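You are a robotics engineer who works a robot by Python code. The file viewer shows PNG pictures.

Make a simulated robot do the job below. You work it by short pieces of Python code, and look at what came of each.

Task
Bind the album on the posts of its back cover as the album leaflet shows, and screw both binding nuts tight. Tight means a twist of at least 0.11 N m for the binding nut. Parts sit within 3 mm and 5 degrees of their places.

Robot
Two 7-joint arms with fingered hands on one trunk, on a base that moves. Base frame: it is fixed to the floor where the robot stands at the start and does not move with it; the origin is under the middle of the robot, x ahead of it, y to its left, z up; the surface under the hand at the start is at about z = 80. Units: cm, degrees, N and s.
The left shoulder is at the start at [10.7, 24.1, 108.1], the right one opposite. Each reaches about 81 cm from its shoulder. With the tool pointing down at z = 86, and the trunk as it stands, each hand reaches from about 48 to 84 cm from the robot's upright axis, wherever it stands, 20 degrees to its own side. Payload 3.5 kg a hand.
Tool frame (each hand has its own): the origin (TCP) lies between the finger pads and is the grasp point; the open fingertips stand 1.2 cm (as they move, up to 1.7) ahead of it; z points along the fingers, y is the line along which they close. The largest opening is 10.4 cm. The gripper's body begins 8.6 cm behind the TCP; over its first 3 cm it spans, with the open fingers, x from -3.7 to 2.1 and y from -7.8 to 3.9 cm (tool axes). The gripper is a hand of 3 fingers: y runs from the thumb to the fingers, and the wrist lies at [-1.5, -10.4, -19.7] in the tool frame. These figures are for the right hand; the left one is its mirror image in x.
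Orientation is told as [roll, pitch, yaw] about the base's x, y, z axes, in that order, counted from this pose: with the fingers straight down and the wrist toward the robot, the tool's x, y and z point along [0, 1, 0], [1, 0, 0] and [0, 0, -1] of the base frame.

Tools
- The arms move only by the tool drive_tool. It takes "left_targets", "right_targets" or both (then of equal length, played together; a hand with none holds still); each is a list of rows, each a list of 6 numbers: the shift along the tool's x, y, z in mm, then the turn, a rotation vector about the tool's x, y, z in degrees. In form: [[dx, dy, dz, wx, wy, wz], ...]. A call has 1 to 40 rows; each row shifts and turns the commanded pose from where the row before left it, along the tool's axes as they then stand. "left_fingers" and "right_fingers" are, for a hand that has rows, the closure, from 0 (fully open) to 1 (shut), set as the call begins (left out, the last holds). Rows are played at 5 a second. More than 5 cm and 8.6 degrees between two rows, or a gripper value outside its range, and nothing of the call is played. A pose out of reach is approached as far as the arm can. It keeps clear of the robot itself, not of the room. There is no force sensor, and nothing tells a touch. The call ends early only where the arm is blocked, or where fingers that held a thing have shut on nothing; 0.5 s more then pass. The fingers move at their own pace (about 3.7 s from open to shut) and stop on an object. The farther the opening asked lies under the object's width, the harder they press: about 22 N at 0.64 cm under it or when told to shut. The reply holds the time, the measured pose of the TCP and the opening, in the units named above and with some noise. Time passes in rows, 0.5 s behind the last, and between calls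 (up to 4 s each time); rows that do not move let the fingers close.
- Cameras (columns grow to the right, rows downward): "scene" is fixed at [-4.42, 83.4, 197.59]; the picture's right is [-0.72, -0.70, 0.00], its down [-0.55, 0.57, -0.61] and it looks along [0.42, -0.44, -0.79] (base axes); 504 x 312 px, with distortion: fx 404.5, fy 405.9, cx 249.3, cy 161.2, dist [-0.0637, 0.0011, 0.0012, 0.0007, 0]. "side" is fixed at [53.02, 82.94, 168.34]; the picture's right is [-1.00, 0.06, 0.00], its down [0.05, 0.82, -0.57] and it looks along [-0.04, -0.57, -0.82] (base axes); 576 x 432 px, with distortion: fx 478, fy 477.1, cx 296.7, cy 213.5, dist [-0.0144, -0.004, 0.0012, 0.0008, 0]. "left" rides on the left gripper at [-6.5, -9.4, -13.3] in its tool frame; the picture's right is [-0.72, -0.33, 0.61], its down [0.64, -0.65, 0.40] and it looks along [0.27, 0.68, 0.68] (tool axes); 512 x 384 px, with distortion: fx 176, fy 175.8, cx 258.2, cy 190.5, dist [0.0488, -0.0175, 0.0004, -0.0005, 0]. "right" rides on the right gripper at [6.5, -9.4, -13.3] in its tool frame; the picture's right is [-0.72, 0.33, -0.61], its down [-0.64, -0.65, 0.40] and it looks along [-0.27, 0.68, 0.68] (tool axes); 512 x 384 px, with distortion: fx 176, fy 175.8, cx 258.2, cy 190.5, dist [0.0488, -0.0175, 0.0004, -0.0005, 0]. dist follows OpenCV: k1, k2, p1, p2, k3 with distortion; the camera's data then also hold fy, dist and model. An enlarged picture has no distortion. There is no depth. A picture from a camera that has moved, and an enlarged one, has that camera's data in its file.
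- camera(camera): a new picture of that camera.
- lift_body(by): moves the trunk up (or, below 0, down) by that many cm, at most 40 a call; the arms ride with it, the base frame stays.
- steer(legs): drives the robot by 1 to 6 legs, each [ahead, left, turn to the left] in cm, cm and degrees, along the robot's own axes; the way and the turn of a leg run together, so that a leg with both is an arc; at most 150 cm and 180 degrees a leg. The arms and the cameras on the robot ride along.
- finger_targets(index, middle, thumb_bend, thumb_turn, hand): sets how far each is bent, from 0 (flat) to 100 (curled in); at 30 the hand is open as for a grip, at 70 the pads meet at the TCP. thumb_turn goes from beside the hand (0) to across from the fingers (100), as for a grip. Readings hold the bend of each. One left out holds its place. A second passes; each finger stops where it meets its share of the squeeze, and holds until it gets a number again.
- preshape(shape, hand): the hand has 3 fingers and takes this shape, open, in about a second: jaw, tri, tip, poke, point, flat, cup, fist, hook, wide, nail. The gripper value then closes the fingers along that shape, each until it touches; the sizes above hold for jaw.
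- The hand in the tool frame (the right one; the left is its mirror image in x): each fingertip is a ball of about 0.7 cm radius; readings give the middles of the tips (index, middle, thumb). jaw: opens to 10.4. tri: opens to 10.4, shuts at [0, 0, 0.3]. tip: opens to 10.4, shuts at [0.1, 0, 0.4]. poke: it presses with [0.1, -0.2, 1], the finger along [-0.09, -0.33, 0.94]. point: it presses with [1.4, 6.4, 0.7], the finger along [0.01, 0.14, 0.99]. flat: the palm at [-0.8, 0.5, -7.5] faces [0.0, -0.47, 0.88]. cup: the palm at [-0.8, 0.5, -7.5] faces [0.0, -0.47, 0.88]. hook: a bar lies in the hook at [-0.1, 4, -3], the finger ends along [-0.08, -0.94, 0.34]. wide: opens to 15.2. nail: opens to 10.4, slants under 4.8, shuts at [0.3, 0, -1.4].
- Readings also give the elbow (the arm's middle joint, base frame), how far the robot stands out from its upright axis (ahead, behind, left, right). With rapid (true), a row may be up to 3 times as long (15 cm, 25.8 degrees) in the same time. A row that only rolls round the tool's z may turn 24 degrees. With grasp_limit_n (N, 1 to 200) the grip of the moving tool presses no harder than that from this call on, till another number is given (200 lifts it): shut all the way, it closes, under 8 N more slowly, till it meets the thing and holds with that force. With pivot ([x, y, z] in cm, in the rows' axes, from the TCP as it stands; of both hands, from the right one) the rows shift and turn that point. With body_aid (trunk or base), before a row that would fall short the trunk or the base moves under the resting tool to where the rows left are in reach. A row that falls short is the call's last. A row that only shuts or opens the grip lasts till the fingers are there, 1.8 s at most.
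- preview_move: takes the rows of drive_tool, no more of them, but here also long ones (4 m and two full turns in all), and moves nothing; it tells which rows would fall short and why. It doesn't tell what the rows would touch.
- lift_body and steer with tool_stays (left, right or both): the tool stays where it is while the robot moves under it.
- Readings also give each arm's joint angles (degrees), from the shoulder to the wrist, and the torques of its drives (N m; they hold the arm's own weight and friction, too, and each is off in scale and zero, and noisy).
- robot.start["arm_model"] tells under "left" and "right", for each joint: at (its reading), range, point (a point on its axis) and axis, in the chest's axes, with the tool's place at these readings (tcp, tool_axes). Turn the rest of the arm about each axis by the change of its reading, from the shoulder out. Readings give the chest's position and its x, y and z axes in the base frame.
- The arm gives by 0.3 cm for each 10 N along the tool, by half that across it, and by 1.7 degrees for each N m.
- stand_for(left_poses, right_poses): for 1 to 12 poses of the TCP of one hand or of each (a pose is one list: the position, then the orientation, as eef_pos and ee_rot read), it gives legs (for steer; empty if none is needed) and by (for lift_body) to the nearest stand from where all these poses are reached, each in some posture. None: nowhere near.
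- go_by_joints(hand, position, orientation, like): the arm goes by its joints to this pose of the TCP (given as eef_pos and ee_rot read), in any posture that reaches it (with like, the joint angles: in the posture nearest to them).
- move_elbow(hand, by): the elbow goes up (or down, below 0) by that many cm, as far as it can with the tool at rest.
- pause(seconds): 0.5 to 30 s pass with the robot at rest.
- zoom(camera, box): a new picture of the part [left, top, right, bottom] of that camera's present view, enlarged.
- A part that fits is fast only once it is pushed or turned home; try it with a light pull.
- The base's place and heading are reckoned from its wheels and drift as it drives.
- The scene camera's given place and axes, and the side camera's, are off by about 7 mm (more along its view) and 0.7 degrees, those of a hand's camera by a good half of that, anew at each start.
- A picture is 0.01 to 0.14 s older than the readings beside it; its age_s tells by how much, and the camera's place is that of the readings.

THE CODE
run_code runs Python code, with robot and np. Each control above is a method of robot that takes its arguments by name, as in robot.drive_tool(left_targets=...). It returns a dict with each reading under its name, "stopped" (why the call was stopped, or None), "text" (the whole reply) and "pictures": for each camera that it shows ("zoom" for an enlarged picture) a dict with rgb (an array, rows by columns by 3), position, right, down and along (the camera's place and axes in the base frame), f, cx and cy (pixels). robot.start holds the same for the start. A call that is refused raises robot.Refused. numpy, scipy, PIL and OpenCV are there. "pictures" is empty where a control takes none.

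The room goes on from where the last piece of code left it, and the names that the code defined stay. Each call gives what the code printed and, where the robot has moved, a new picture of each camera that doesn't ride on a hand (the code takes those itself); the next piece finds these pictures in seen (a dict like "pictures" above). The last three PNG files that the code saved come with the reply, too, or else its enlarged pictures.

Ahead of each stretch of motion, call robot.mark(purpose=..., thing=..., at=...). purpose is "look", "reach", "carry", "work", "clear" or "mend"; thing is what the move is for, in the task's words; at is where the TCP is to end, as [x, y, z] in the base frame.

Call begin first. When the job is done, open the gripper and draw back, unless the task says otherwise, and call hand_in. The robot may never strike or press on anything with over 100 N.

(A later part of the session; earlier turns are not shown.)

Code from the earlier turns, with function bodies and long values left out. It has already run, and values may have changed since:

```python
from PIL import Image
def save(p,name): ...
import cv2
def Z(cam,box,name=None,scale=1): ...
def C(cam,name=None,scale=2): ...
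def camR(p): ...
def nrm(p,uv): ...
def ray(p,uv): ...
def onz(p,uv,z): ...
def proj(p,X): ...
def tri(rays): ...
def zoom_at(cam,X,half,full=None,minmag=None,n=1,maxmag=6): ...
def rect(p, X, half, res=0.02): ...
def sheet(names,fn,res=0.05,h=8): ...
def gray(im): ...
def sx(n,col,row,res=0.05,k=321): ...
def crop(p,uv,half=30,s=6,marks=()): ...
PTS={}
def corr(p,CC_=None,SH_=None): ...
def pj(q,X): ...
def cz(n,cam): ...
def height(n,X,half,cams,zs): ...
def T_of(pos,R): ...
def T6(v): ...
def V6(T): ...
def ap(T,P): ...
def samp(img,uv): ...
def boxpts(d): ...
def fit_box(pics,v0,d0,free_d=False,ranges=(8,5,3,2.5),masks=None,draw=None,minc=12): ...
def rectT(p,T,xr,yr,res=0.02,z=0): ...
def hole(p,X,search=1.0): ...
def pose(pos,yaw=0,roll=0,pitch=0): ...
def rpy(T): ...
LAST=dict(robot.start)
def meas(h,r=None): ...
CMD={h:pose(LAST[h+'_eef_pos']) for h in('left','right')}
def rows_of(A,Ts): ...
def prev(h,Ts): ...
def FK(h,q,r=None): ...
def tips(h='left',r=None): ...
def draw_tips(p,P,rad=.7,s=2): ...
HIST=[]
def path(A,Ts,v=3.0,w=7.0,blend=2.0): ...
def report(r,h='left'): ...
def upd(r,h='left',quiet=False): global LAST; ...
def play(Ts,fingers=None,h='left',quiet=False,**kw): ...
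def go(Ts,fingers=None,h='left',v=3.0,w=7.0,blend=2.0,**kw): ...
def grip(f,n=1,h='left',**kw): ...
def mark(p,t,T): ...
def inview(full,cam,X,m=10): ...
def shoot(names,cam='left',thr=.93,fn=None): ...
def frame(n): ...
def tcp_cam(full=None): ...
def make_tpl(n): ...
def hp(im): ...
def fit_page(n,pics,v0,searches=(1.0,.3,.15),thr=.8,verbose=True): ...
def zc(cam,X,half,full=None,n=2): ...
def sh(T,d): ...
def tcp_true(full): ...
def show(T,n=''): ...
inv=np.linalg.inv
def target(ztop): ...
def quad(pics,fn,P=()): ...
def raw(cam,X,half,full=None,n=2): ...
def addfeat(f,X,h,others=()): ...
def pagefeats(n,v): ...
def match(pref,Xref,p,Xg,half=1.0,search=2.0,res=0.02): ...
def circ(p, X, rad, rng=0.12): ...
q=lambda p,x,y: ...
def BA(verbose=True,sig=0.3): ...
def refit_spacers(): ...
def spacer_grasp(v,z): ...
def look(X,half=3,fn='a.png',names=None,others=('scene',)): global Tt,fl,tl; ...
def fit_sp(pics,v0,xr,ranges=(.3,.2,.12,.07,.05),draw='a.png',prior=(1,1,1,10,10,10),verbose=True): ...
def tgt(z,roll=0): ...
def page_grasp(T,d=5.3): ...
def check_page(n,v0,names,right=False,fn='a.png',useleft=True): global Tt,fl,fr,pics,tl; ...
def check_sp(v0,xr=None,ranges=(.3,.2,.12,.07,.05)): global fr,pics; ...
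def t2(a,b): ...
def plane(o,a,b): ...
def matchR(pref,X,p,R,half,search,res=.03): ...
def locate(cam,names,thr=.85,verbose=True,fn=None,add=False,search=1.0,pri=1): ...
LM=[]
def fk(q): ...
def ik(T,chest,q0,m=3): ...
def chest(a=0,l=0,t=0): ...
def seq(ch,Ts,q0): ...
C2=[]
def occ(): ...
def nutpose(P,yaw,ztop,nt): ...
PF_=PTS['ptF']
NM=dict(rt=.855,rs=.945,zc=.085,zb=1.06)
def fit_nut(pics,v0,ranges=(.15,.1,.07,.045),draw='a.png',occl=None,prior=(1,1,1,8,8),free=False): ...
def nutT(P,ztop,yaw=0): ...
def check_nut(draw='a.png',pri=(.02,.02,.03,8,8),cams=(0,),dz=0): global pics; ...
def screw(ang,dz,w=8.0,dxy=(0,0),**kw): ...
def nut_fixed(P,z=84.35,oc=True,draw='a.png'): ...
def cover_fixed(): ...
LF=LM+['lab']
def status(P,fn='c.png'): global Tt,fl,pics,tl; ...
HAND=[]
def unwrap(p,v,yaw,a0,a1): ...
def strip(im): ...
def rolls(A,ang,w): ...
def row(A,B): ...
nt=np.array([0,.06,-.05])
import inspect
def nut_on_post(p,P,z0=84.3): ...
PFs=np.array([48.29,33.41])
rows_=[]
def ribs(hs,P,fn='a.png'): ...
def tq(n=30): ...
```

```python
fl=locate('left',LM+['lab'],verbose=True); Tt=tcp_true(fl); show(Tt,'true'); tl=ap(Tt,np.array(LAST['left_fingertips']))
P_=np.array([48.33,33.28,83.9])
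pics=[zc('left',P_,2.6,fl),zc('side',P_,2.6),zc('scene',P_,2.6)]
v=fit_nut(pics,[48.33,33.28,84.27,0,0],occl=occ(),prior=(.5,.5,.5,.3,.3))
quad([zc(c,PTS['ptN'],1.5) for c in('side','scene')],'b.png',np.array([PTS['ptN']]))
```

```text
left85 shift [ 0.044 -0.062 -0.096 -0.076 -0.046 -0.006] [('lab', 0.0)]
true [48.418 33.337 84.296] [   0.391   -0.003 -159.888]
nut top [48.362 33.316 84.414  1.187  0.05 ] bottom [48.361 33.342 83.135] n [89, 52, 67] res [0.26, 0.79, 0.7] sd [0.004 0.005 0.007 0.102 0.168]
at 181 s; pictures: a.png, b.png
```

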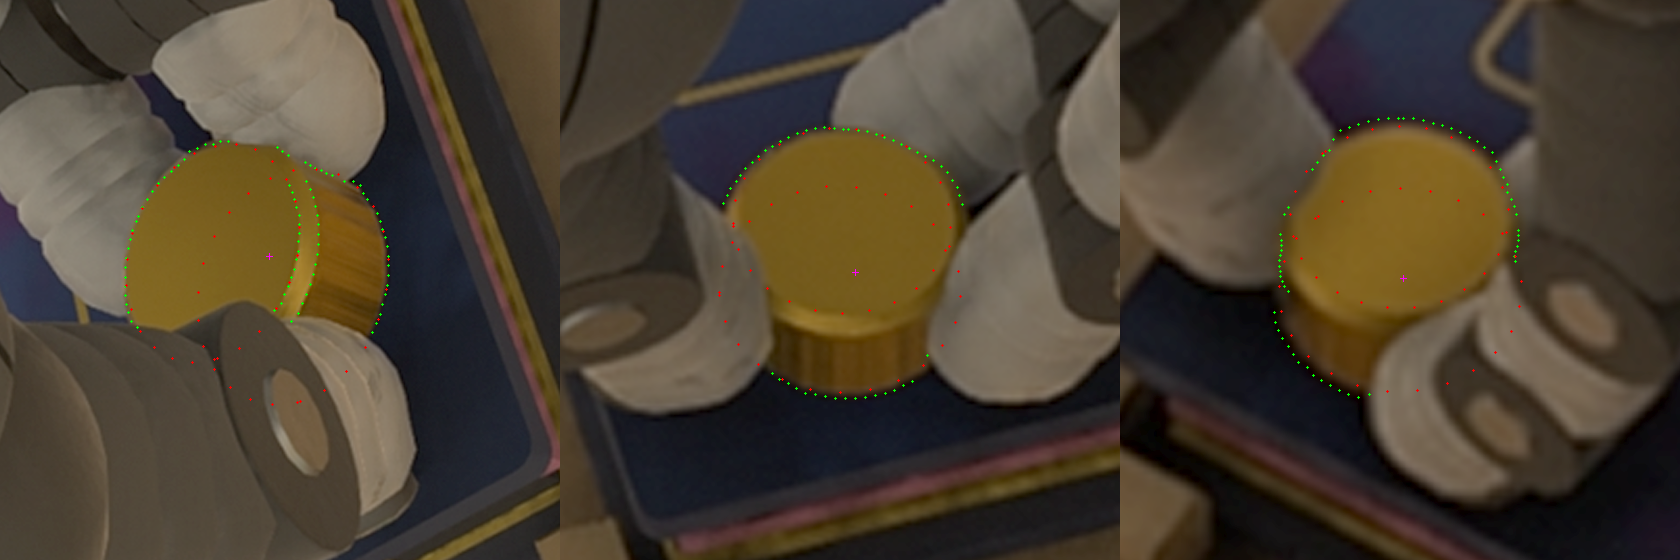

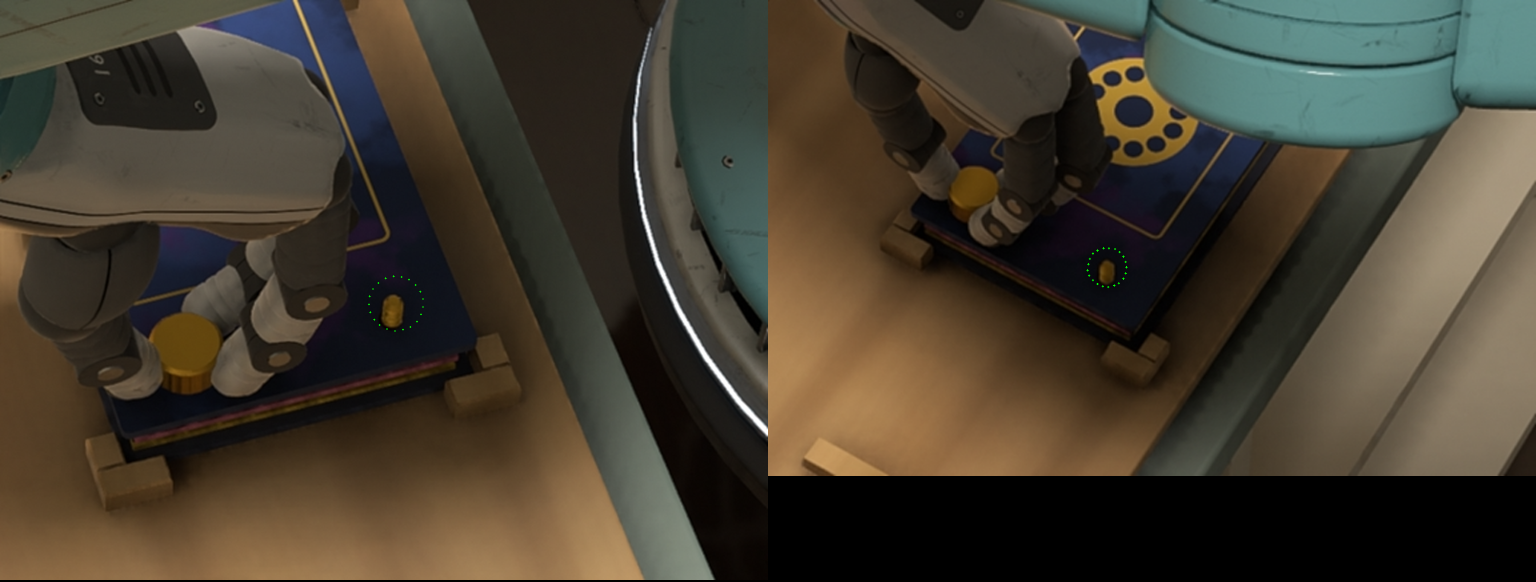

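```python
A=nutpose(np.array([48.24,33.43]),100,84.17,nt); show(A)
mark('reach','binding nut',A)
A0=nutpose(np.array([48.25,33.43]),-160,84.22,nt)
Rr=rolls(A0,-260,16); show(Rr[-1])
print(LF)
play([CMD['left']]*3+[A0]+Rr,0.68)
pics=look(np.array([48.29,33.4,83.9]),2.6,others=('side','scene'),fn='c.png')
v=fit_nut([pics[0],pics[2]],[48.3,33.4,84.25,0,0],occl=occ(),prior=(.5,.5,.5,.2,.2)); print('in tool',ap(inv(Tt),v[:3]))
```

```text
[48.25  33.371 84.12 ] [  0.   0. 100.]
 [48.306 33.451 84.17 ] [  0.   0. 100.]
['L0', 'L1', 'L2', 'L3', 'L4', 'L5', 'L6', 'L7', 'L8', 'L9', 'L10', 'L11', 'L12', 'L13', 'lab']
t 186.9 stopped None | pos [48.37, 33.36, 84.31] rot [-0.3, 0.0, 100.1] | cmd [48.306 33.451 84.17 ] [  0.   0. 100.] | gap 3.33 bend [56.0, 57.0, 57.0, 100.0]
  tips [[-0.98, 2.47, 0.41], [0.88, 2.36, 0.48], [-0.01, -2.47, 0.3]] q [-20.5, 107.8, 16.8, 114.5, 73.6, -96.5, 144.5] tq [7.88, 7.9, 5.24, -1.37, -0.44, -0.48, 0.0] chest [8.77, -12.4, 108.64]
left86 shift [0. 0. 0. 0. 0. 0.] []
true [48.433 33.418 84.393] [ -0.193  -0.031 100.06 ]
nut top [48.393 33.435 84.334 -0.183 -0.063] bottom [48.395 33.431 83.054] n [149, 52] res [0.23, 0.6] sd [0.003 0.003 0.006 0.106 0.095]
in tool [0.036 0.024 0.059]
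at 187 s; pictures: scene, side, c.png, a.png
```

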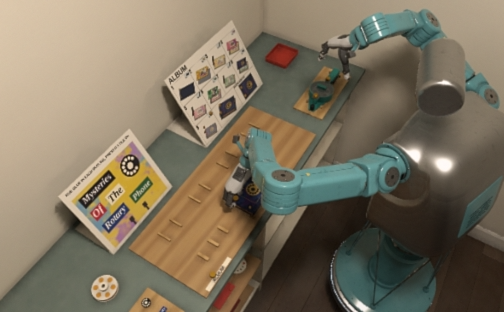

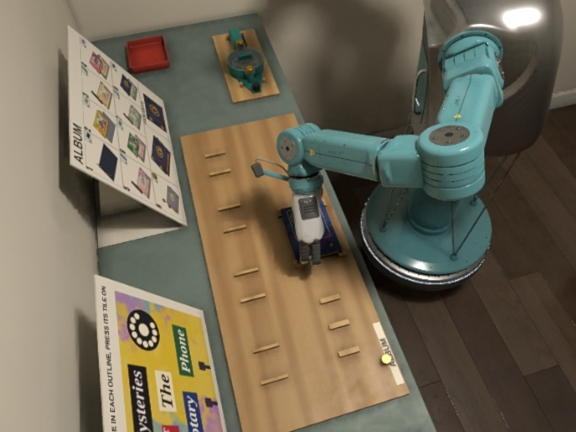

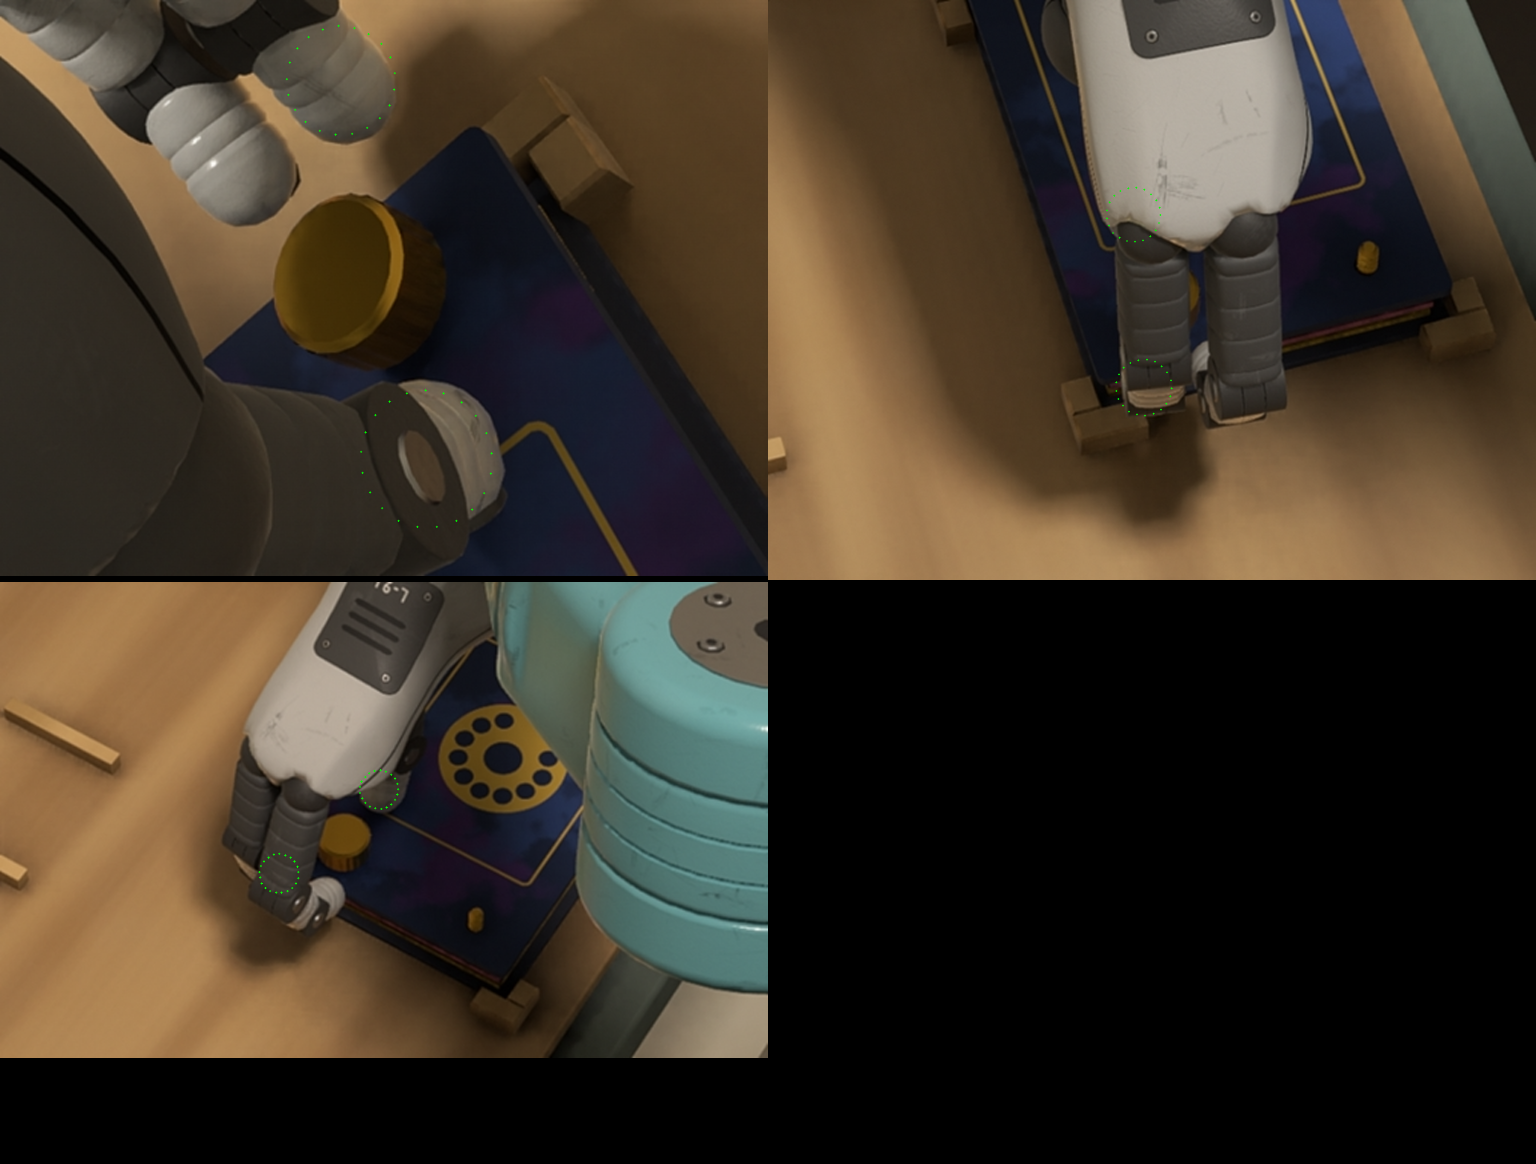

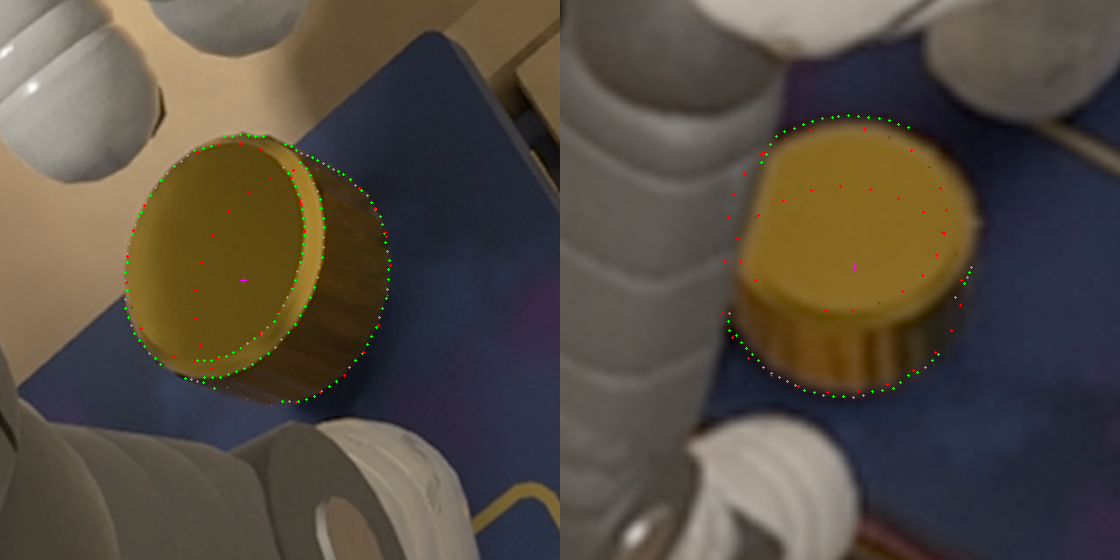

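```python
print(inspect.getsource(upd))
fl=locate('left',LM+C2+['lab'],verbose=True); Tt=tcp_true(fl); show(Tt,'true'); tl=ap(Tt,np.array(LAST['left_fingertips']))
P_=np.array([48.33,33.4,83.9])
pics=[zc('left',P_,2.6,fl),zc('scene',P_,2.6)]
v=fit_nut(pics,[48.33,33.4,84.27,0,0],occl=occ(),prior=(.5,.5,.5,.2,.2));print('in tool',ap(inv(Tt),v[:3]))
v=fit_nut(pics[:1],[48.33,33.4,84.27,0,0],occl=occ(),prior=(.5,.5,.5,.2,.2),draw=None);print('in tool',ap(inv(Tt),v[:3]))
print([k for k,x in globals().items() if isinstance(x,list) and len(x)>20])
```

```text
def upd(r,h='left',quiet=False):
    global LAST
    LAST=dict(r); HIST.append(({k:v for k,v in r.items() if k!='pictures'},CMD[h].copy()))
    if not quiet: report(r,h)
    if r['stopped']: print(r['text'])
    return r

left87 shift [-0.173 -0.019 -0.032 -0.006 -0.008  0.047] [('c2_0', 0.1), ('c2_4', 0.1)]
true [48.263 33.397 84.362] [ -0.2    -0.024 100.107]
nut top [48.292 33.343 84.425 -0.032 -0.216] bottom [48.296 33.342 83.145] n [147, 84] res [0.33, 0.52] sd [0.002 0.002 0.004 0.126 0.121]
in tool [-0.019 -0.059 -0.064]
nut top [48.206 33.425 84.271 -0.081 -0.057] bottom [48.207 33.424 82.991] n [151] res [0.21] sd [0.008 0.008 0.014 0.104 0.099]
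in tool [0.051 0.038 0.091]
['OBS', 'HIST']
at 187 s; pictures: a.png
```

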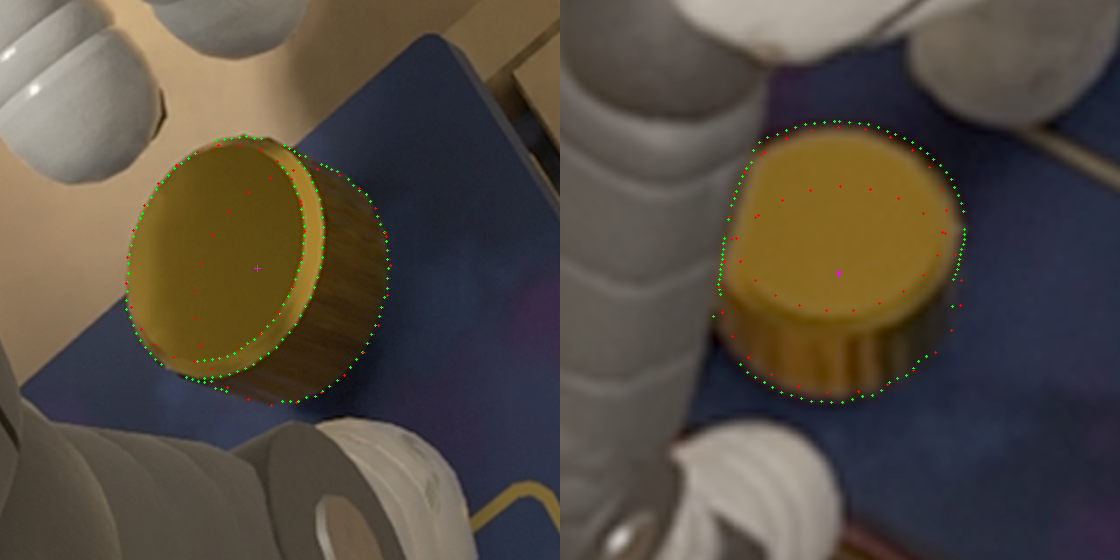

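```python
for r,C in HIST[-22:]:
    print(r['clock'],r['left_eef_pos'],r['left_ee_rot'],np.round(C[:3,3],2),np.round(rpy(C),1),r['left_joint torques'][4:],r['left_fingertips'])
```

```text
133.0 [68.09, 7.29, 83.14] [-0.3, -1.2, 9.8] [67.98  7.23 82.98] [-0.  -1.1  9.6] [-0.41, 0.02, 0.04] [[-0.55, 5.31, 0.39], [1.2, 5.32, 0.43], [-0.07, -5.2, 0.38]]
137.4 [46.89, 27.17, 84.59] [-0.7, -1.2, 12.2] [46.76 27.04 84.77] [-0.7 -1.4 12.4] [-0.46, 0.56, 0.0] [[-0.58, 5.26, 0.34], [1.12, 5.31, 0.4], [-0.07, -5.2, 0.38]]
138.9 [46.77, 27.23, 83.6] [-1.5, -1.7, 12.8] [46.74 27.08 83.71] [-1.6 -1.6 13. ] [-0.34, 0.47, 0.07] [[-0.58, 5.26, 0.34], [1.19, 5.3, 0.44], [-0.11, -5.2, 0.2]]
139.8 [46.82, 27.24, 83.1] [-1.4, -1.7, 12.4] [46.72 27.1  83.28] [-1.3 -1.6 12.3] [-0.34, 0.59, 0.07] [[-0.58, 5.26, 0.34], [1.19, 5.3, 0.44], [-0.11, -5.2, 0.2]]
141.4 [46.82, 27.24, 83.11] [-1.4, -1.7, 12.4] [46.72 27.1  83.28] [-1.3 -1.6 12.3] [-0.33, 0.44, 0.0] [[-0.59, 6.45, -0.01], [1.17, 6.63, -0.02], [0.0, -6.68, -0.23]]
142.6 [46.82, 27.16, 86.96] [-0.2, 0.1, 12.9] [46.72 27.1  87.08] [ 0.   0.  12.8] [-0.29, 0.31, -0.03] [[-0.59, 6.45, -0.01], [1.17, 6.63, -0.02], [0.0, -6.68, -0.23]]
143.5 [46.79, 27.16, 86.94] [-0.2, 0.1, 12.8] [46.72 27.1  87.08] [ 0.   0.  12.8] [-0.31, 0.45, 0.03] [[-0.93, 5.64, 0.4], [0.89, 5.87, 0.37], [-0.07, -6.02, 0.07]]
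146.7 [42.6, 45.19, 83.79] [-0.4, 0.0, 21.9] [42.53 45.28 83.85] [ 0.  0. 22.] [-0.13, 0.62, 0.01] [[-0.92, 2.28, 0.41], [0.88, 2.31, 0.37], [0.02, -2.43, 0.32]]
147.8 [42.31, 45.39, 82.2] [-0.4, -0.1, 21.8] [42.42 45.23 82.05] [ 0.  0. 22.] [-0.03, 0.64, -0.01] [[-0.92, 2.28, 0.41], [0.88, 2.31, 0.37], [0.02, -2.43, 0.32]]
150.4 [42.3, 45.39, 82.2] [-0.4, 0.0, 21.9] [42.42 45.23 82.05] [ 0.  0. 22.] [-0.05, 0.55, 0.04] [[-0.88, 1.15, 0.32], [0.88, 1.18, 0.24], [0.01, -1.43, 0.22]]
154.4 [48.1, 33.5, 85.51] [0.0, 0.1, 105.2] [48.2  33.36 85.36] [  0.   0. 105.] [-0.46, -0.53, -0.01] [[-0.88, 1.15, 0.32], [0.88, 1.18, 0.24], [0.04, -1.31, 0.21]]
156.0 [48.45, 33.44, 84.67] [2.3, -0.8, 105.2] [48.38 33.31 84.58] [  2.4  -1.  105. ] [-0.47, -0.34, 0.09] [[-0.88, 1.15, 0.32], [0.88, 1.18, 0.24], [0.04, -1.32, 0.21]]
156.9 [48.41, 33.51, 84.34] [2.3, -0.8, 105.2] [48.37 33.29 84.28] [  2.4  -1.  105. ] [-0.38, -0.41, 0.11] [[-0.83, 1.2, 0.31], [0.88, 1.18, 0.24], [0.02, -1.34, 0.15]]
159.9 [48.19, 33.53, 84.34] [2.4, -1.5, 15.0] [48.22 33.35 84.03] [ 2.4 -1.  15. ] [0.07, 0.42, 0.0] [[-0.77, 1.15, 0.38], [0.79, 1.12, 0.44], [0.09, -1.36, 0.18]]
162.9 [48.29, 33.6, 84.28] [2.7, -1.3, -72.9] [48.25 33.5  84.  ] [  2.4  -1.  -73. ] [0.45, 0.08, 0.03] [[-0.77, 1.15, 0.38], [0.79, 1.12, 0.44], [-0.05, -1.44, 0.33]]
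165.6 [48.42, 33.34, 84.3] [2.6, -0.9, -160.9] [48.39 33.44 83.98] [   2.4   -1.  -161. ] [0.74, -0.15, -0.16] [[-0.98, 1.2, 0.42], [0.93, 1.1, 0.26], [-0.12, -1.29, 0.28]]
170.8 [48.52, 33.53, 84.45] [-0.2, -0.1, 99.9] [48.29 33.45 84.3 ] [  0.   0. 100.] [-0.46, -0.37, 0.03] [[-0.8, 2.44, 0.38], [0.75, 2.39, 0.5], [-0.02, -2.46, 0.28]]
172.2 [48.39, 33.45, 84.37] [-0.2, -0.1, 99.8] [48.28 33.36 84.16] [  0.   0. 100.] [-0.19, -0.41, 0.03] [[-0.86, 1.04, 0.5], [0.89, 1.15, 0.4], [0.02, -1.43, 0.35]]
175.0 [48.23, 33.4, 84.45] [-0.1, -0.1, 12.2] [48.21 33.4  84.1 ] [ 0.  0. 12.] [-0.17, 0.77, 0.01] [[-0.9, 1.0, 0.48], [0.89, 1.15, 0.4], [0.02, -1.43, 0.35]]
177.7 [48.24, 33.43, 84.39] [0.0, -0.5, -73.8] [48.25 33.47 84.08] [  0.   0. -74.] [0.95, 0.83, -0.04] [[-0.9, 1.0, 0.48], [0.88, 1.02, 0.43], [-0.06, -1.42, 0.31]]
180.6 [48.37, 33.53, 84.32] [0.3, 0.1, -159.7] [48.32 33.44 84.08] [   0.    0. -160.] [0.5, -0.37, -0.11] [[-0.9, 1.18, 0.41], [0.9, 1.16, 0.4], [0.08, -1.26, 0.32]]
186.9 [48.37, 33.36, 84.31] [-0.3, 0.0, 100.1] [48.31 33.45 84.17] [  0.   0. 100.] [-0.44, -0.48, 0.0] [[-0.98, 2.47, 0.41], [0.88, 2.36, 0.48], [-0.01, -2.47, 0.3]]
at 187 s; pictures: none, as the robot has not moved
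```

```python
A=sh(CMD['left'],[-.02,-.06,-.09]); mark('work','binding nut',A)
play([A]*6,1,grasp_limit_n=12)
def snap(P,n=4):
    f_=locate('left',LM+C2+['lab'],verbose=False); T_=tcp_true(f_); show(T_,'true')
    hs=[Z('left',[236,202,294,246]) for i in range(n)]; h=hs[0]; h['rgb']=np.mean([x['rgb'] for x in hs],0); h['cam']='left'; h['shot']=f_['shot']
    return dict(h=corr(h),side=zc('side',P,2.6,n=n),scene=zc('scene',P,2.6,n=n),T=T_,cmd=CMD['left'].copy(),tips=np.array(LAST['left_fingertips']))
SN=[snap(PF_)]
screw(10,0.0,w=5)
SN.append(snap(PF_))
def crop(p,X,half,N=520,g=.65):
    c=pj(p,X); hf=half*p['f']/np.linalg.norm(X-p['position']); sc=N/2/hf
    im=cv2.warpAffine(p['rgb'].astype(np.float32),np.array([[1/sc,0,c[0]-hf],[0,1/sc,c[1]-hf]]),(N,N),flags=cv2.INTER_CUBIC|cv2.WARP_INVERSE_MAP)
    return (255*(np.clip(im,0,255)/255.)**g).astype(np.uint8)
def cmp(S,P,fn='a.png'):
    Image.fromarray(np.vstack([np.hstack([crop(s[k],np.array([P[0],P[1],83.8]),1.5) for k in('h','side','scene')]) for s in S])).save(fn)
cmp(SN[-2:],PF_)
```

```text
t 188.5 stopped None | pos [48.49, 33.61, 84.19] rot [-0.1, 0.1, 99.9] | cmd [48.286 33.391 84.08 ] [  0.   0. 100.] | gap 1.36 bend [67.0, 67.0, 64.0, 100.0]
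  tips [[-0.89, 1.1, 0.43], [0.86, 1.22, 0.32], [-0.14, -1.39, 0.11]] q [-20.7, 107.8, 16.7, 114.5, 73.4, -96.3, 144.5] tq [7.49, 9.12, 5.6, -1.37, -0.51, -0.56, 0.1] chest [8.78, -12.4, 108.63]
Traceback (most recent call last):
  File "code101", line 7, in <module>
    SN=[snap(PF_)]
        ~~~~^^^^^
  File "code101", line 4, in snap
    f_=locate('left',LM+C2+['lab'],verbose=False); T_=tcp_true(f_); show(T_,'true')
  File "code50", line 12, in locate
    NS[0]+=1; sid=cam+str(NS[0]); full=C(cam,fn); full['cam']=cam; full['shot']=sid; ob=[]
                                       ~^^^^^^^^
TypeError: 'numpy.ndarray' object is not callable
at 189 s; pictures: scene, side
```

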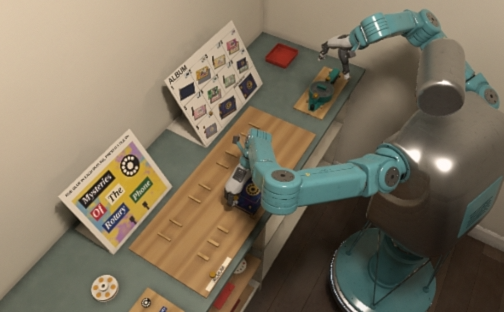

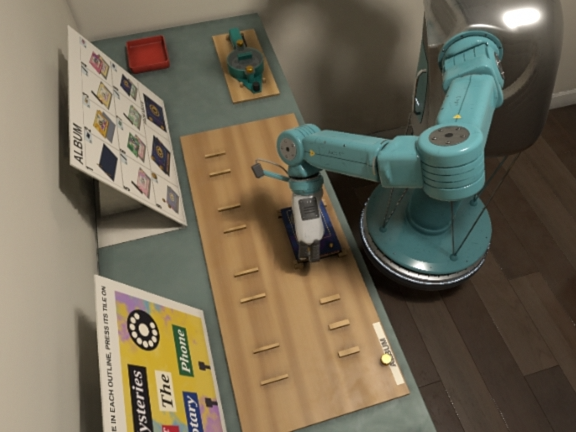

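```python
import linecache,re
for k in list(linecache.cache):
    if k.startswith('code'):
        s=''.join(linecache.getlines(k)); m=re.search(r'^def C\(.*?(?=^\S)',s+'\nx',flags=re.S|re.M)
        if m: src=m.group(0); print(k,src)
exec(src)
def crop(p,X,half,N=520,g=.65):
    c=pj(p,X); hf=half*p['f']/np.linalg.norm(X-p['position']); sc=N/2/hf
    im=cv2.warpAffine(p['rgb'].astype(np.float32),np.array([[1/sc,0,c[0]-hf],[0,1/sc,c[1]-hf]]),(N,N),flags=cv2.INTER_CUBIC|cv2.WARP_INVERSE_MAP)
    return (255*(np.clip(im,0,255)/255.)**g).astype(np.uint8)
def cmpS(S_,P,fn='a.png'):
    Image.fromarray(np.vstack([np.hstack([crop(s[k],np.array([P[0],P[1],83.8]),1.5) for k in('h','side','scene')]) for s in S_])).save(fn)
SN=[snap(PF_)]; cmpS(SN,PF_)
```

```text
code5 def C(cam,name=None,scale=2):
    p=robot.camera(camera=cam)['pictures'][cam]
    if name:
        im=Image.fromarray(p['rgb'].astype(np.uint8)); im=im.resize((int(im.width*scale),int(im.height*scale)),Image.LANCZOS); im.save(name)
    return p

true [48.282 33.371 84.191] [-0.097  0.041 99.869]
at 189 s; pictures: a.png
```

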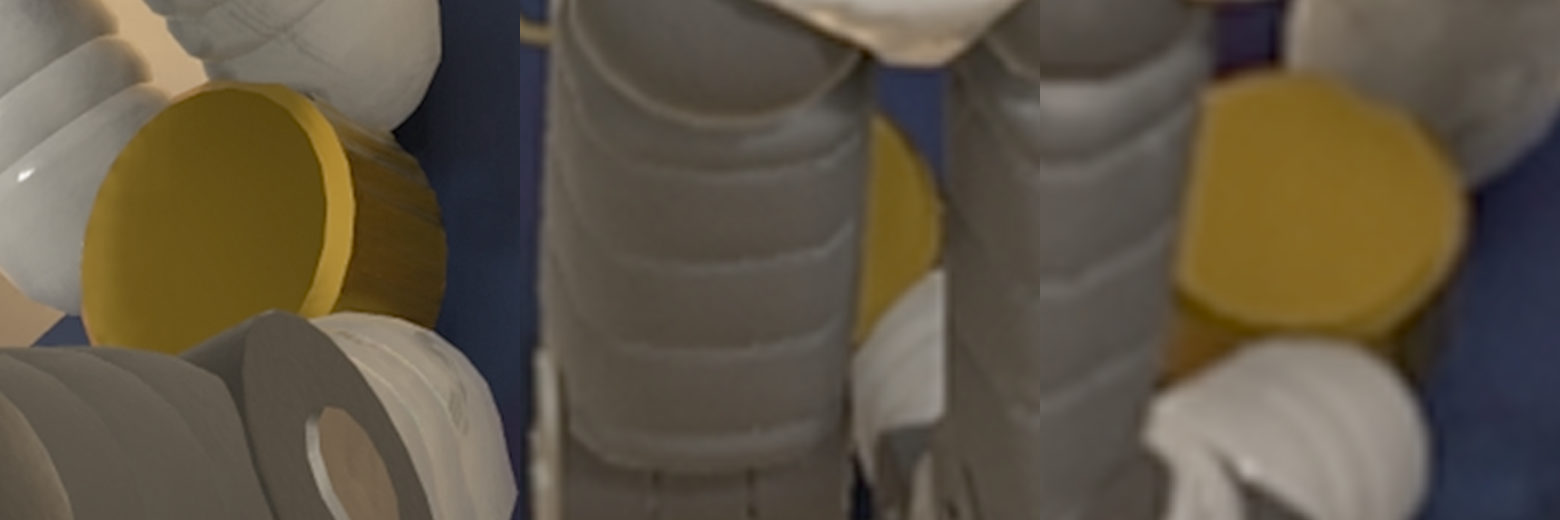

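```python
print(NM)
def phase(p,v=None,z0=84.3,P=None,Ns=(24,),fn=None,verbose=True):
    P=PF_ if P is None else P
    import io,contextlib
    if v is None:
        with contextlib.redirect_stdout(io.StringIO()): v=fit_nut([p],[P[0],P[1],z0,0,0],ranges=(.25,.15,.1,.07,.045),prior=(.3,.3,.3,3,3),draw=None)
    T=T6([*v,0]); m0=np.array(list(NM.values())); im=p['rgb'].astype(float)
    a0=np.degrees(np.arctan2(p['right'][1],p['right'][0]))
    o=ap(inv(T),p['position']); ac=np.degrees(np.arctan2(o[1],o[0]))
    outs=[]
    for nm,r_,z,rng,kind in(('outer',m0[1],m0[2],(-5,62),2),('inner',m0[0],0,(-5,70),1),('back',m0[1],m0[2],(105,235),0),('bottom',m0[1],m0[3],(12,75),0)):
        As=np.arange(*rng,.5); rr=[]; s=np.arange(-.06,.061,.004)
        for a in np.radians(As+ac):
            X=np.stack([(r_+s)*np.cos(a),(r_+s)*np.sin(a),-z+0*s],-1); pr_=samp(im,pj(p,ap(T,X)))
            lum=100*(pr_[:,0]-pr_[:,2])/(pr_[:,0]+pr_[:,2]+20) if kind==0 else pr_[:,0]+pr_[:,1]
            g=abs(lum[:-6]-lum[6:]); w=np.clip(g-.5*g.max(),0,None); rr.append(w@s[3:-3]/(w.sum()+1e-9))
        rr=np.array(rr); from scipy.ndimage import gaussian_filter1d as gf; rr=np.clip(rr-gf(rr,14,mode='nearest'),-.012,.012); outs.append((nm,As+ac-a0,rr))
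    res={}
    for N in Ns:
        cs=[(rr*np.exp(1j*np.radians(As)*N)).mean()*2 for nm,As,rr in outs]; c=np.mean(cs); res[N]=np.degrees(np.angle(c))/N
        if verbose: print(N,[(round(abs(c)*1e3,1),round(np.degrees(np.angle(c))/N,1)) for c in cs+[c]])
    return res
np.set_printoptions(legacy='1.25') if np.__version__>='2' else None
phase(SN[-1]['h'],Ns=(16,18,20,22,24,26,28,30,32,36))
```

```text
{'rt': np.float64(0.850726173013021), 'rs': np.float64(0.9533542113811937), 'zc': np.float64(0.10947248882894403), 'zb': np.float64(1.0286971421663185)}
16 [(1.7, -9.9), (0.8, -9.6), (1.5, -3.9), (0.5, -6.2), (0.8, -7.5)]
18 [(1.4, 6.6), (0.5, -7.6), (1.5, -4.7), (0.9, 0.1), (0.1, -5.1)]
20 [(2.6, 2.7), (0.8, 1.2), (2.0, -1.3), (2.0, 3.1), (1.5, 1.7)]
22 [(3.3, 1.3), (2.1, 1.5), (1.2, -0.9), (2.9, 4.5), (1.9, 2.0)]
24 [(2.7, 0.8), (2.5, 1.5), (2.4, -0.1), (3.0, 5.3), (1.7, 1.7)]
26 [(1.5, 1.6), (1.6, 1.3), (0.9, -1.7), (2.1, 6.0), (0.6, 2.3)]
28 [(1.4, 2.9), (0.2, -0.9), (0.1, 5.6), (0.9, -5.8), (0.3, 4.2)]
30 [(1.1, 2.8), (0.9, -4.5), (1.4, 4.3), (0.5, -1.2), (0.4, 4.2)]
32 [(0.2, 0.1), (0.8, -4.6), (0.4, 1.6), (1.0, 0.4), (0.2, 0.2)]
36 [(0.5, -4.2), (0.3, 2.3), (0.2, 4.2), (0.4, 2.5), (0.2, 3.8)]
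at 189 s; pictures: none, as the robot has not moved
```

```python
screw(82.5,0.0); SN.append(snap(PF_)); cmpS(SN[-2:],PF_); phase(SN[-1]['h']); nut_on_post(SN[-2]['h'],PF_); nut_on_post(SN[-1]['h'],PF_)
```

```text
t 191.3 stopped None | pos [48.33, 33.46, 84.22] rot [-0.1, -0.4, 17.4] | cmd [48.219 33.432 84.08 ] [ 0.   0.  17.5] | gap 1.29 bend [68.0, 67.0, 65.0, 100.0]
  tips [[-0.85, 1.01, 0.35], [0.81, 1.04, 0.34], [-0.01, -1.45, 0.25]] q [-23.5, 57.2, 48.6, 126.3, 50.1, -79.3, 35.9] tq [2.17, 8.07, 6.33, 1.29, -0.41, 0.73, 0.04] chest [8.63, -12.52, 108.53]
true [48.287 33.371 84.174] [ 0.44  -0.284 17.481]
24 [(3.5, 4.1), (3.2, 3.0), (0.6, 5.8), (1.0, 6.6), (1.8, 4.0)]
nut top [48.207 33.409 84.31  -1.257  0.702] bottom [48.191 33.381 83.03 ] n [90] res [0.43] sd [0.003 0.003 0.006 0.147 0.112]
nut top [48.286 33.41  84.331  1.735  1.406] bottom [48.255 33.449 83.052] n [84] res [0.41] sd [0.004 0.004 0.006 0.096 0.135]
at 191 s; pictures: scene, side, a.png
```

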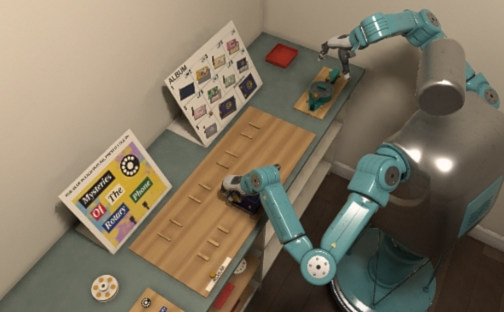

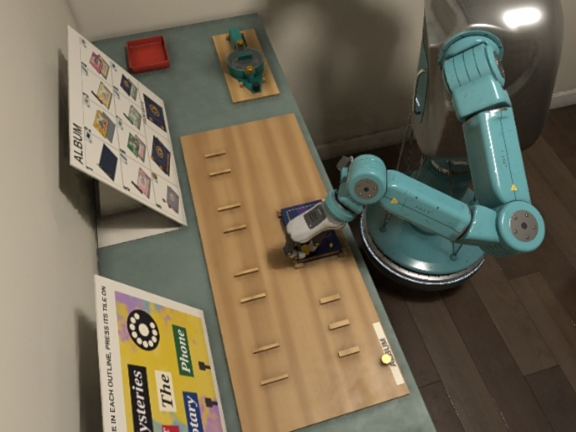

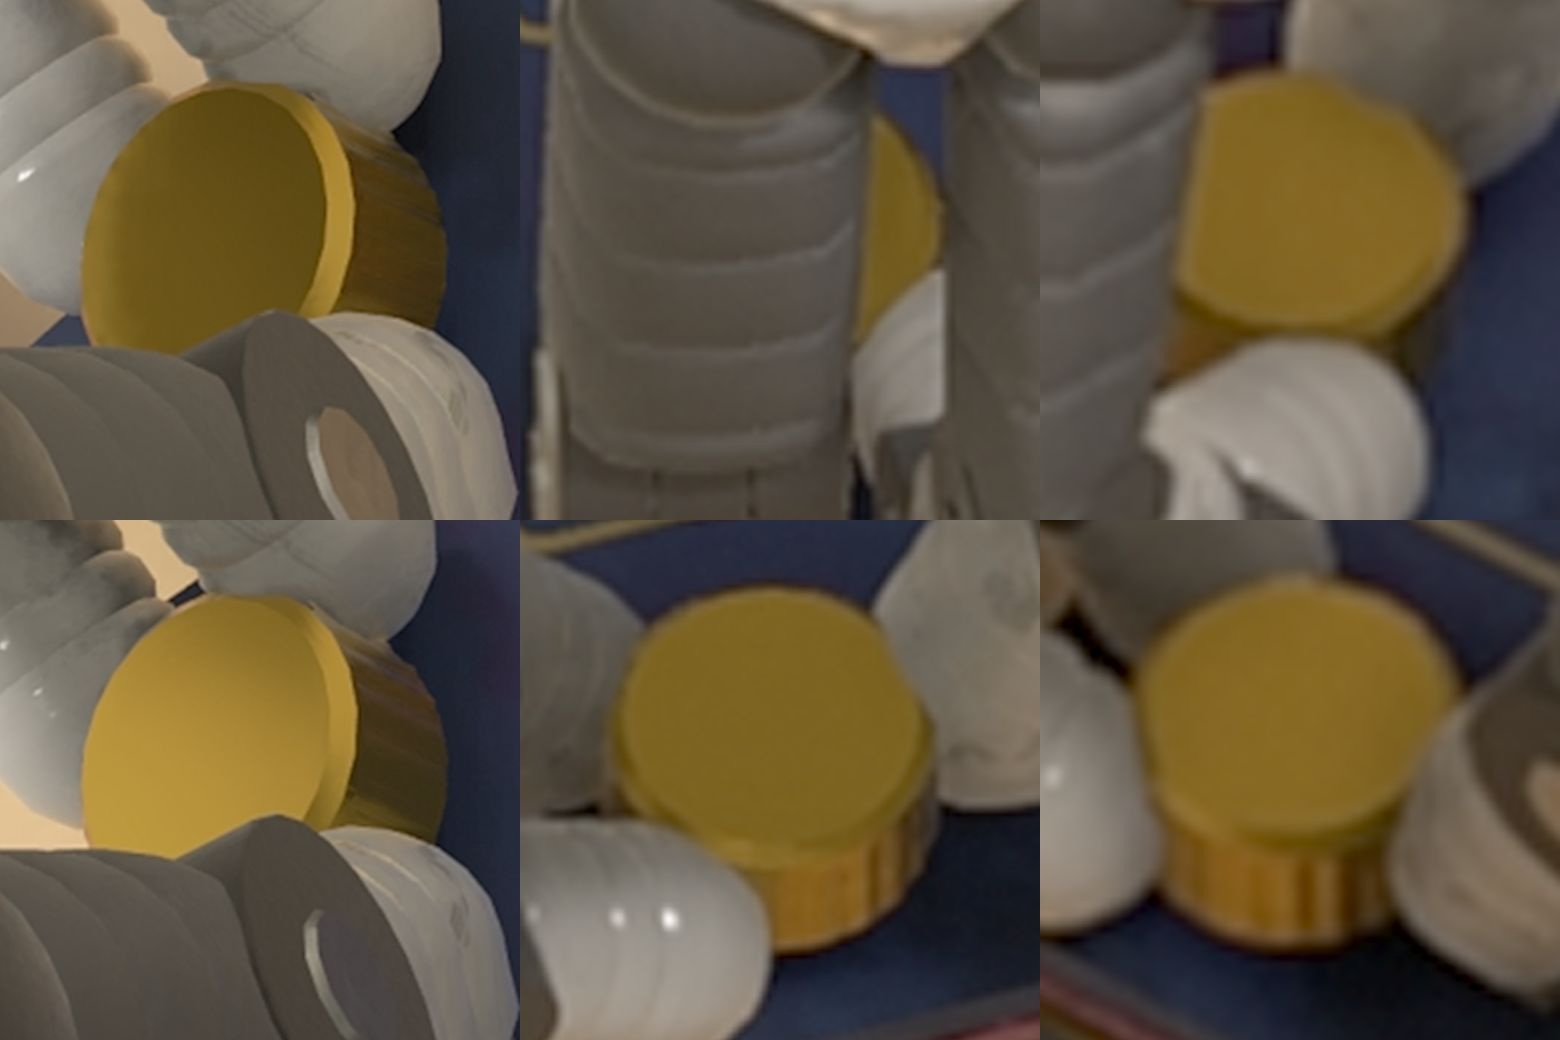

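```python
prevscene=pics[1]
vv=np.array([48.31,33.40,84.33,0,0])
rows_=[]
for p in (prevscene,SN[-1]['scene'],SN[-1]['side']):
    v=fit_nut([p],vv,prior=(.3,.3,.003,.1,.1),draw=None)
    rows_.append(strip(unwrap(p,v,115,-80,80)))
Image.fromarray(np.vstack(rows_)).resize((1280,2*sum(r.shape[0] for r in rows_))).save('a.png')
status(PF_)
```

```text
nut top [48.332 33.284 84.33   0.033 -0.054] bottom [48.333 33.285 83.05 ] n [78] res [0.38] sd [0.006 0.005 0.003 0.106 0.117]
nut top [48.338 33.251 84.33  -0.038  0.017] bottom [48.337 33.25  83.05 ] n [64] res [0.49] sd [0.008 0.006 0.003 0.108 0.101]
nut top [48.255 33.293 84.33  -0.004  0.021] bottom [48.255 33.293 83.05 ] n [61] res [0.47] sd [0.004 0.005 0.003 0.1   0.102]
true [48.287 33.371 84.174] [ 0.438 -0.284 17.481]
["left joints allow a turn about the tool's z of: [200.0, -70.0]"]
at 191 s; pictures: a.png, c.png
```

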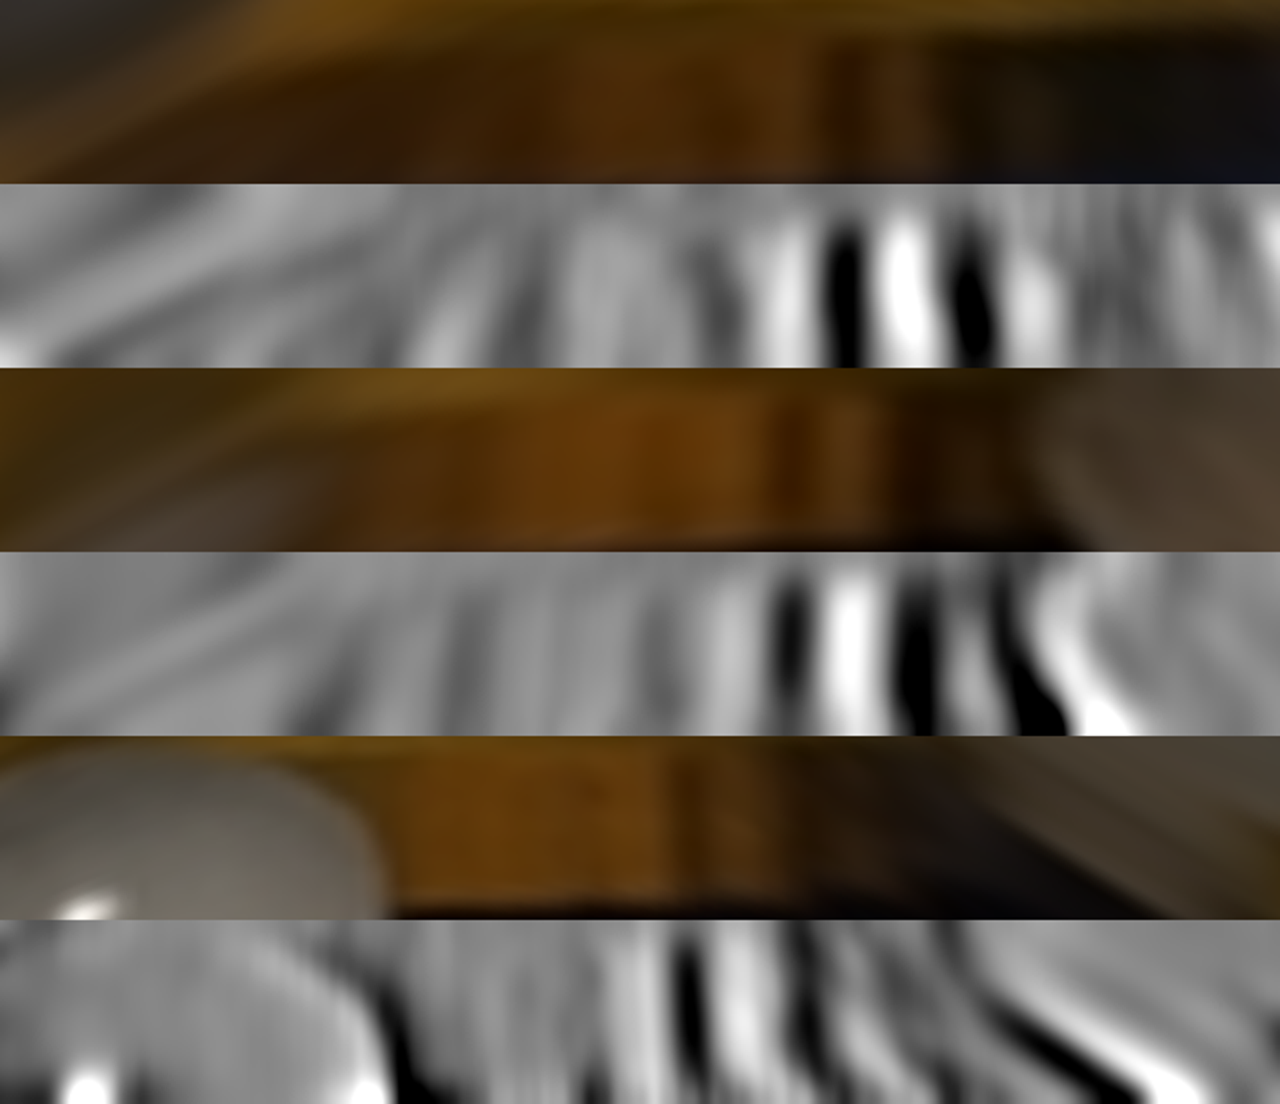

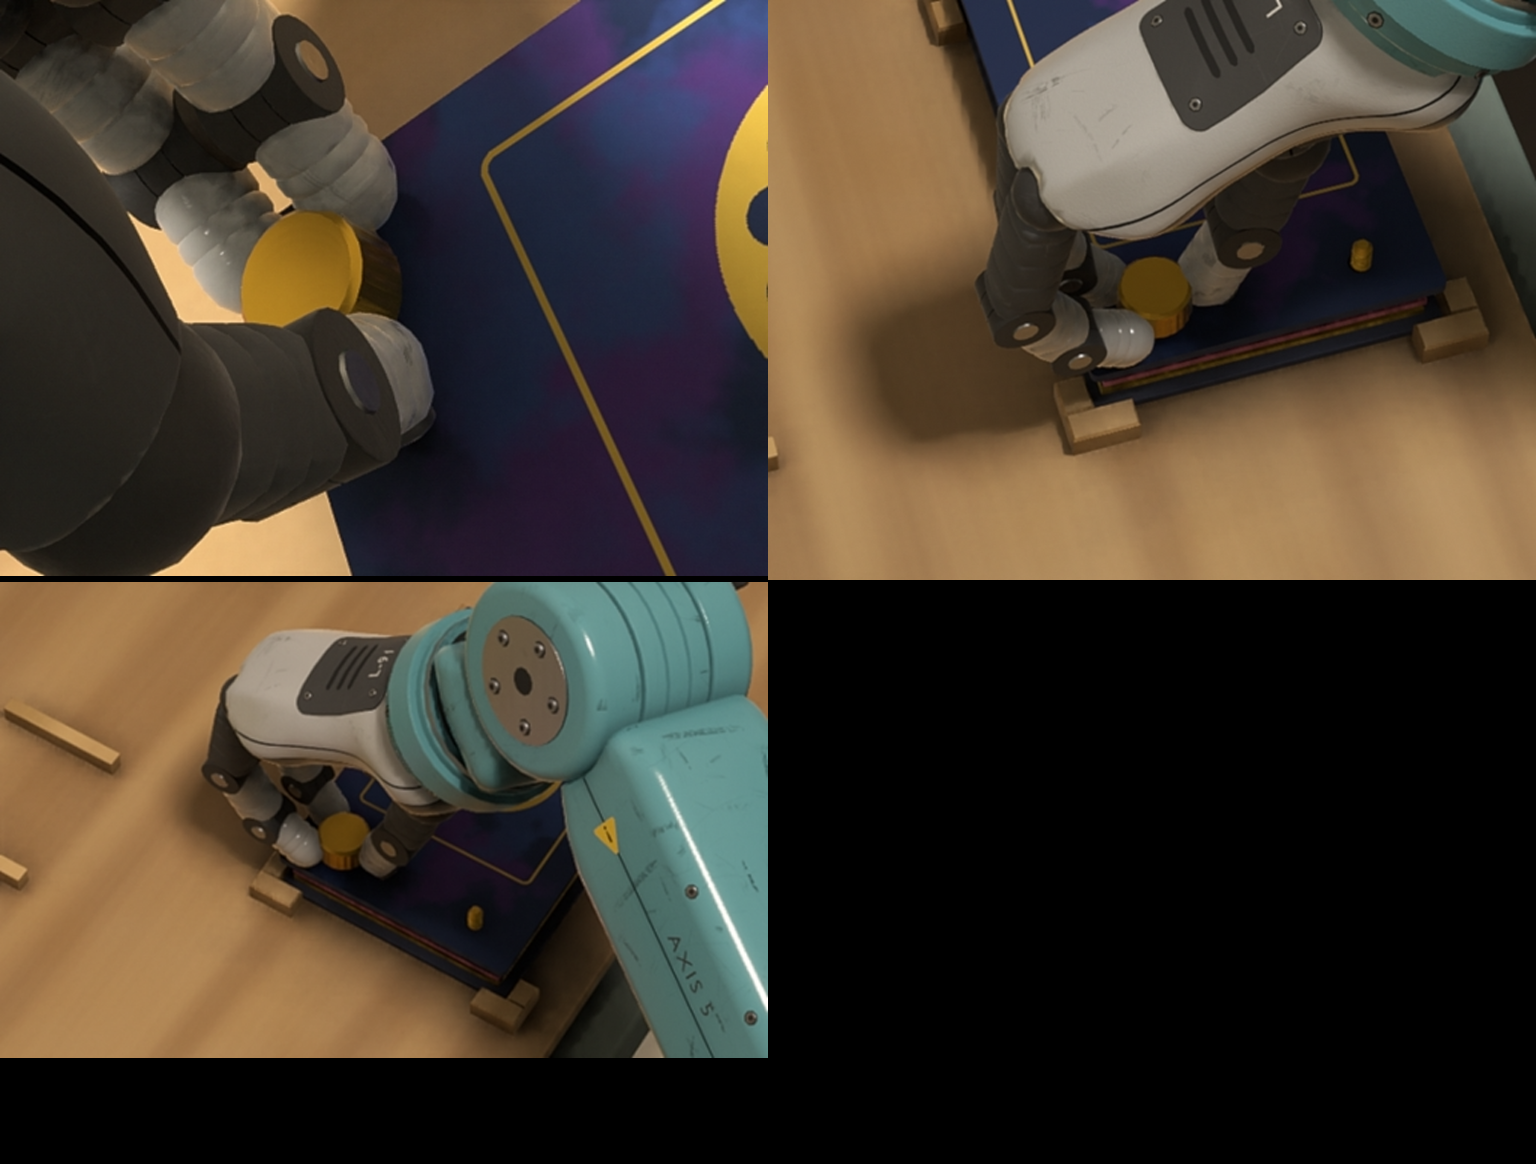

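```python
screw(22.5,0.0,w=6); SN.append(snap(PF_)); cmpS(SN[-2:],PF_); phase(SN[-1]['h'])
rows_=[]
for p in (SN[-2]['scene'],SN[-1]['scene'],SN[-2]['side'],SN[-1]['side']):
    rows_.append(strip(unwrap(p,np.array([48.29,33.29,84.33,0,0]),115,-80,80)))
Image.fromarray(np.vstack(rows_)).resize((1280,int(1.5*sum(r.shape[0] for r in rows_)))).save('b.png')
```

```text
t 192.7 stopped None | pos [48.39, 33.49, 84.17] rot [-0.2, 0.0, -4.9] | cmd [48.216 33.455 84.08 ] [ 0.  0. -5.] | gap 1.28 bend [67.0, 67.0, 64.0, 100.0]
  tips [[-0.94, 1.02, 0.41], [0.81, 1.04, 0.34], [-0.11, -1.42, 0.19]] q [-25.0, 56.6, 52.9, 119.0, 67.2, -72.2, 6.2] tq [2.82, 9.1, 6.13, 1.28, 0.1, 0.64, -0.01] chest [8.62, -12.53, 108.53]
true [48.299 33.392 84.101] [-0.238 -0.155 -4.955]
24 [(2.3, 4.5), (2.0, 5.2), (1.5, 4.9), (2.5, -6.4), (1.6, 5.9)]
at 193 s; pictures: scene, side, a.png, b.png
```

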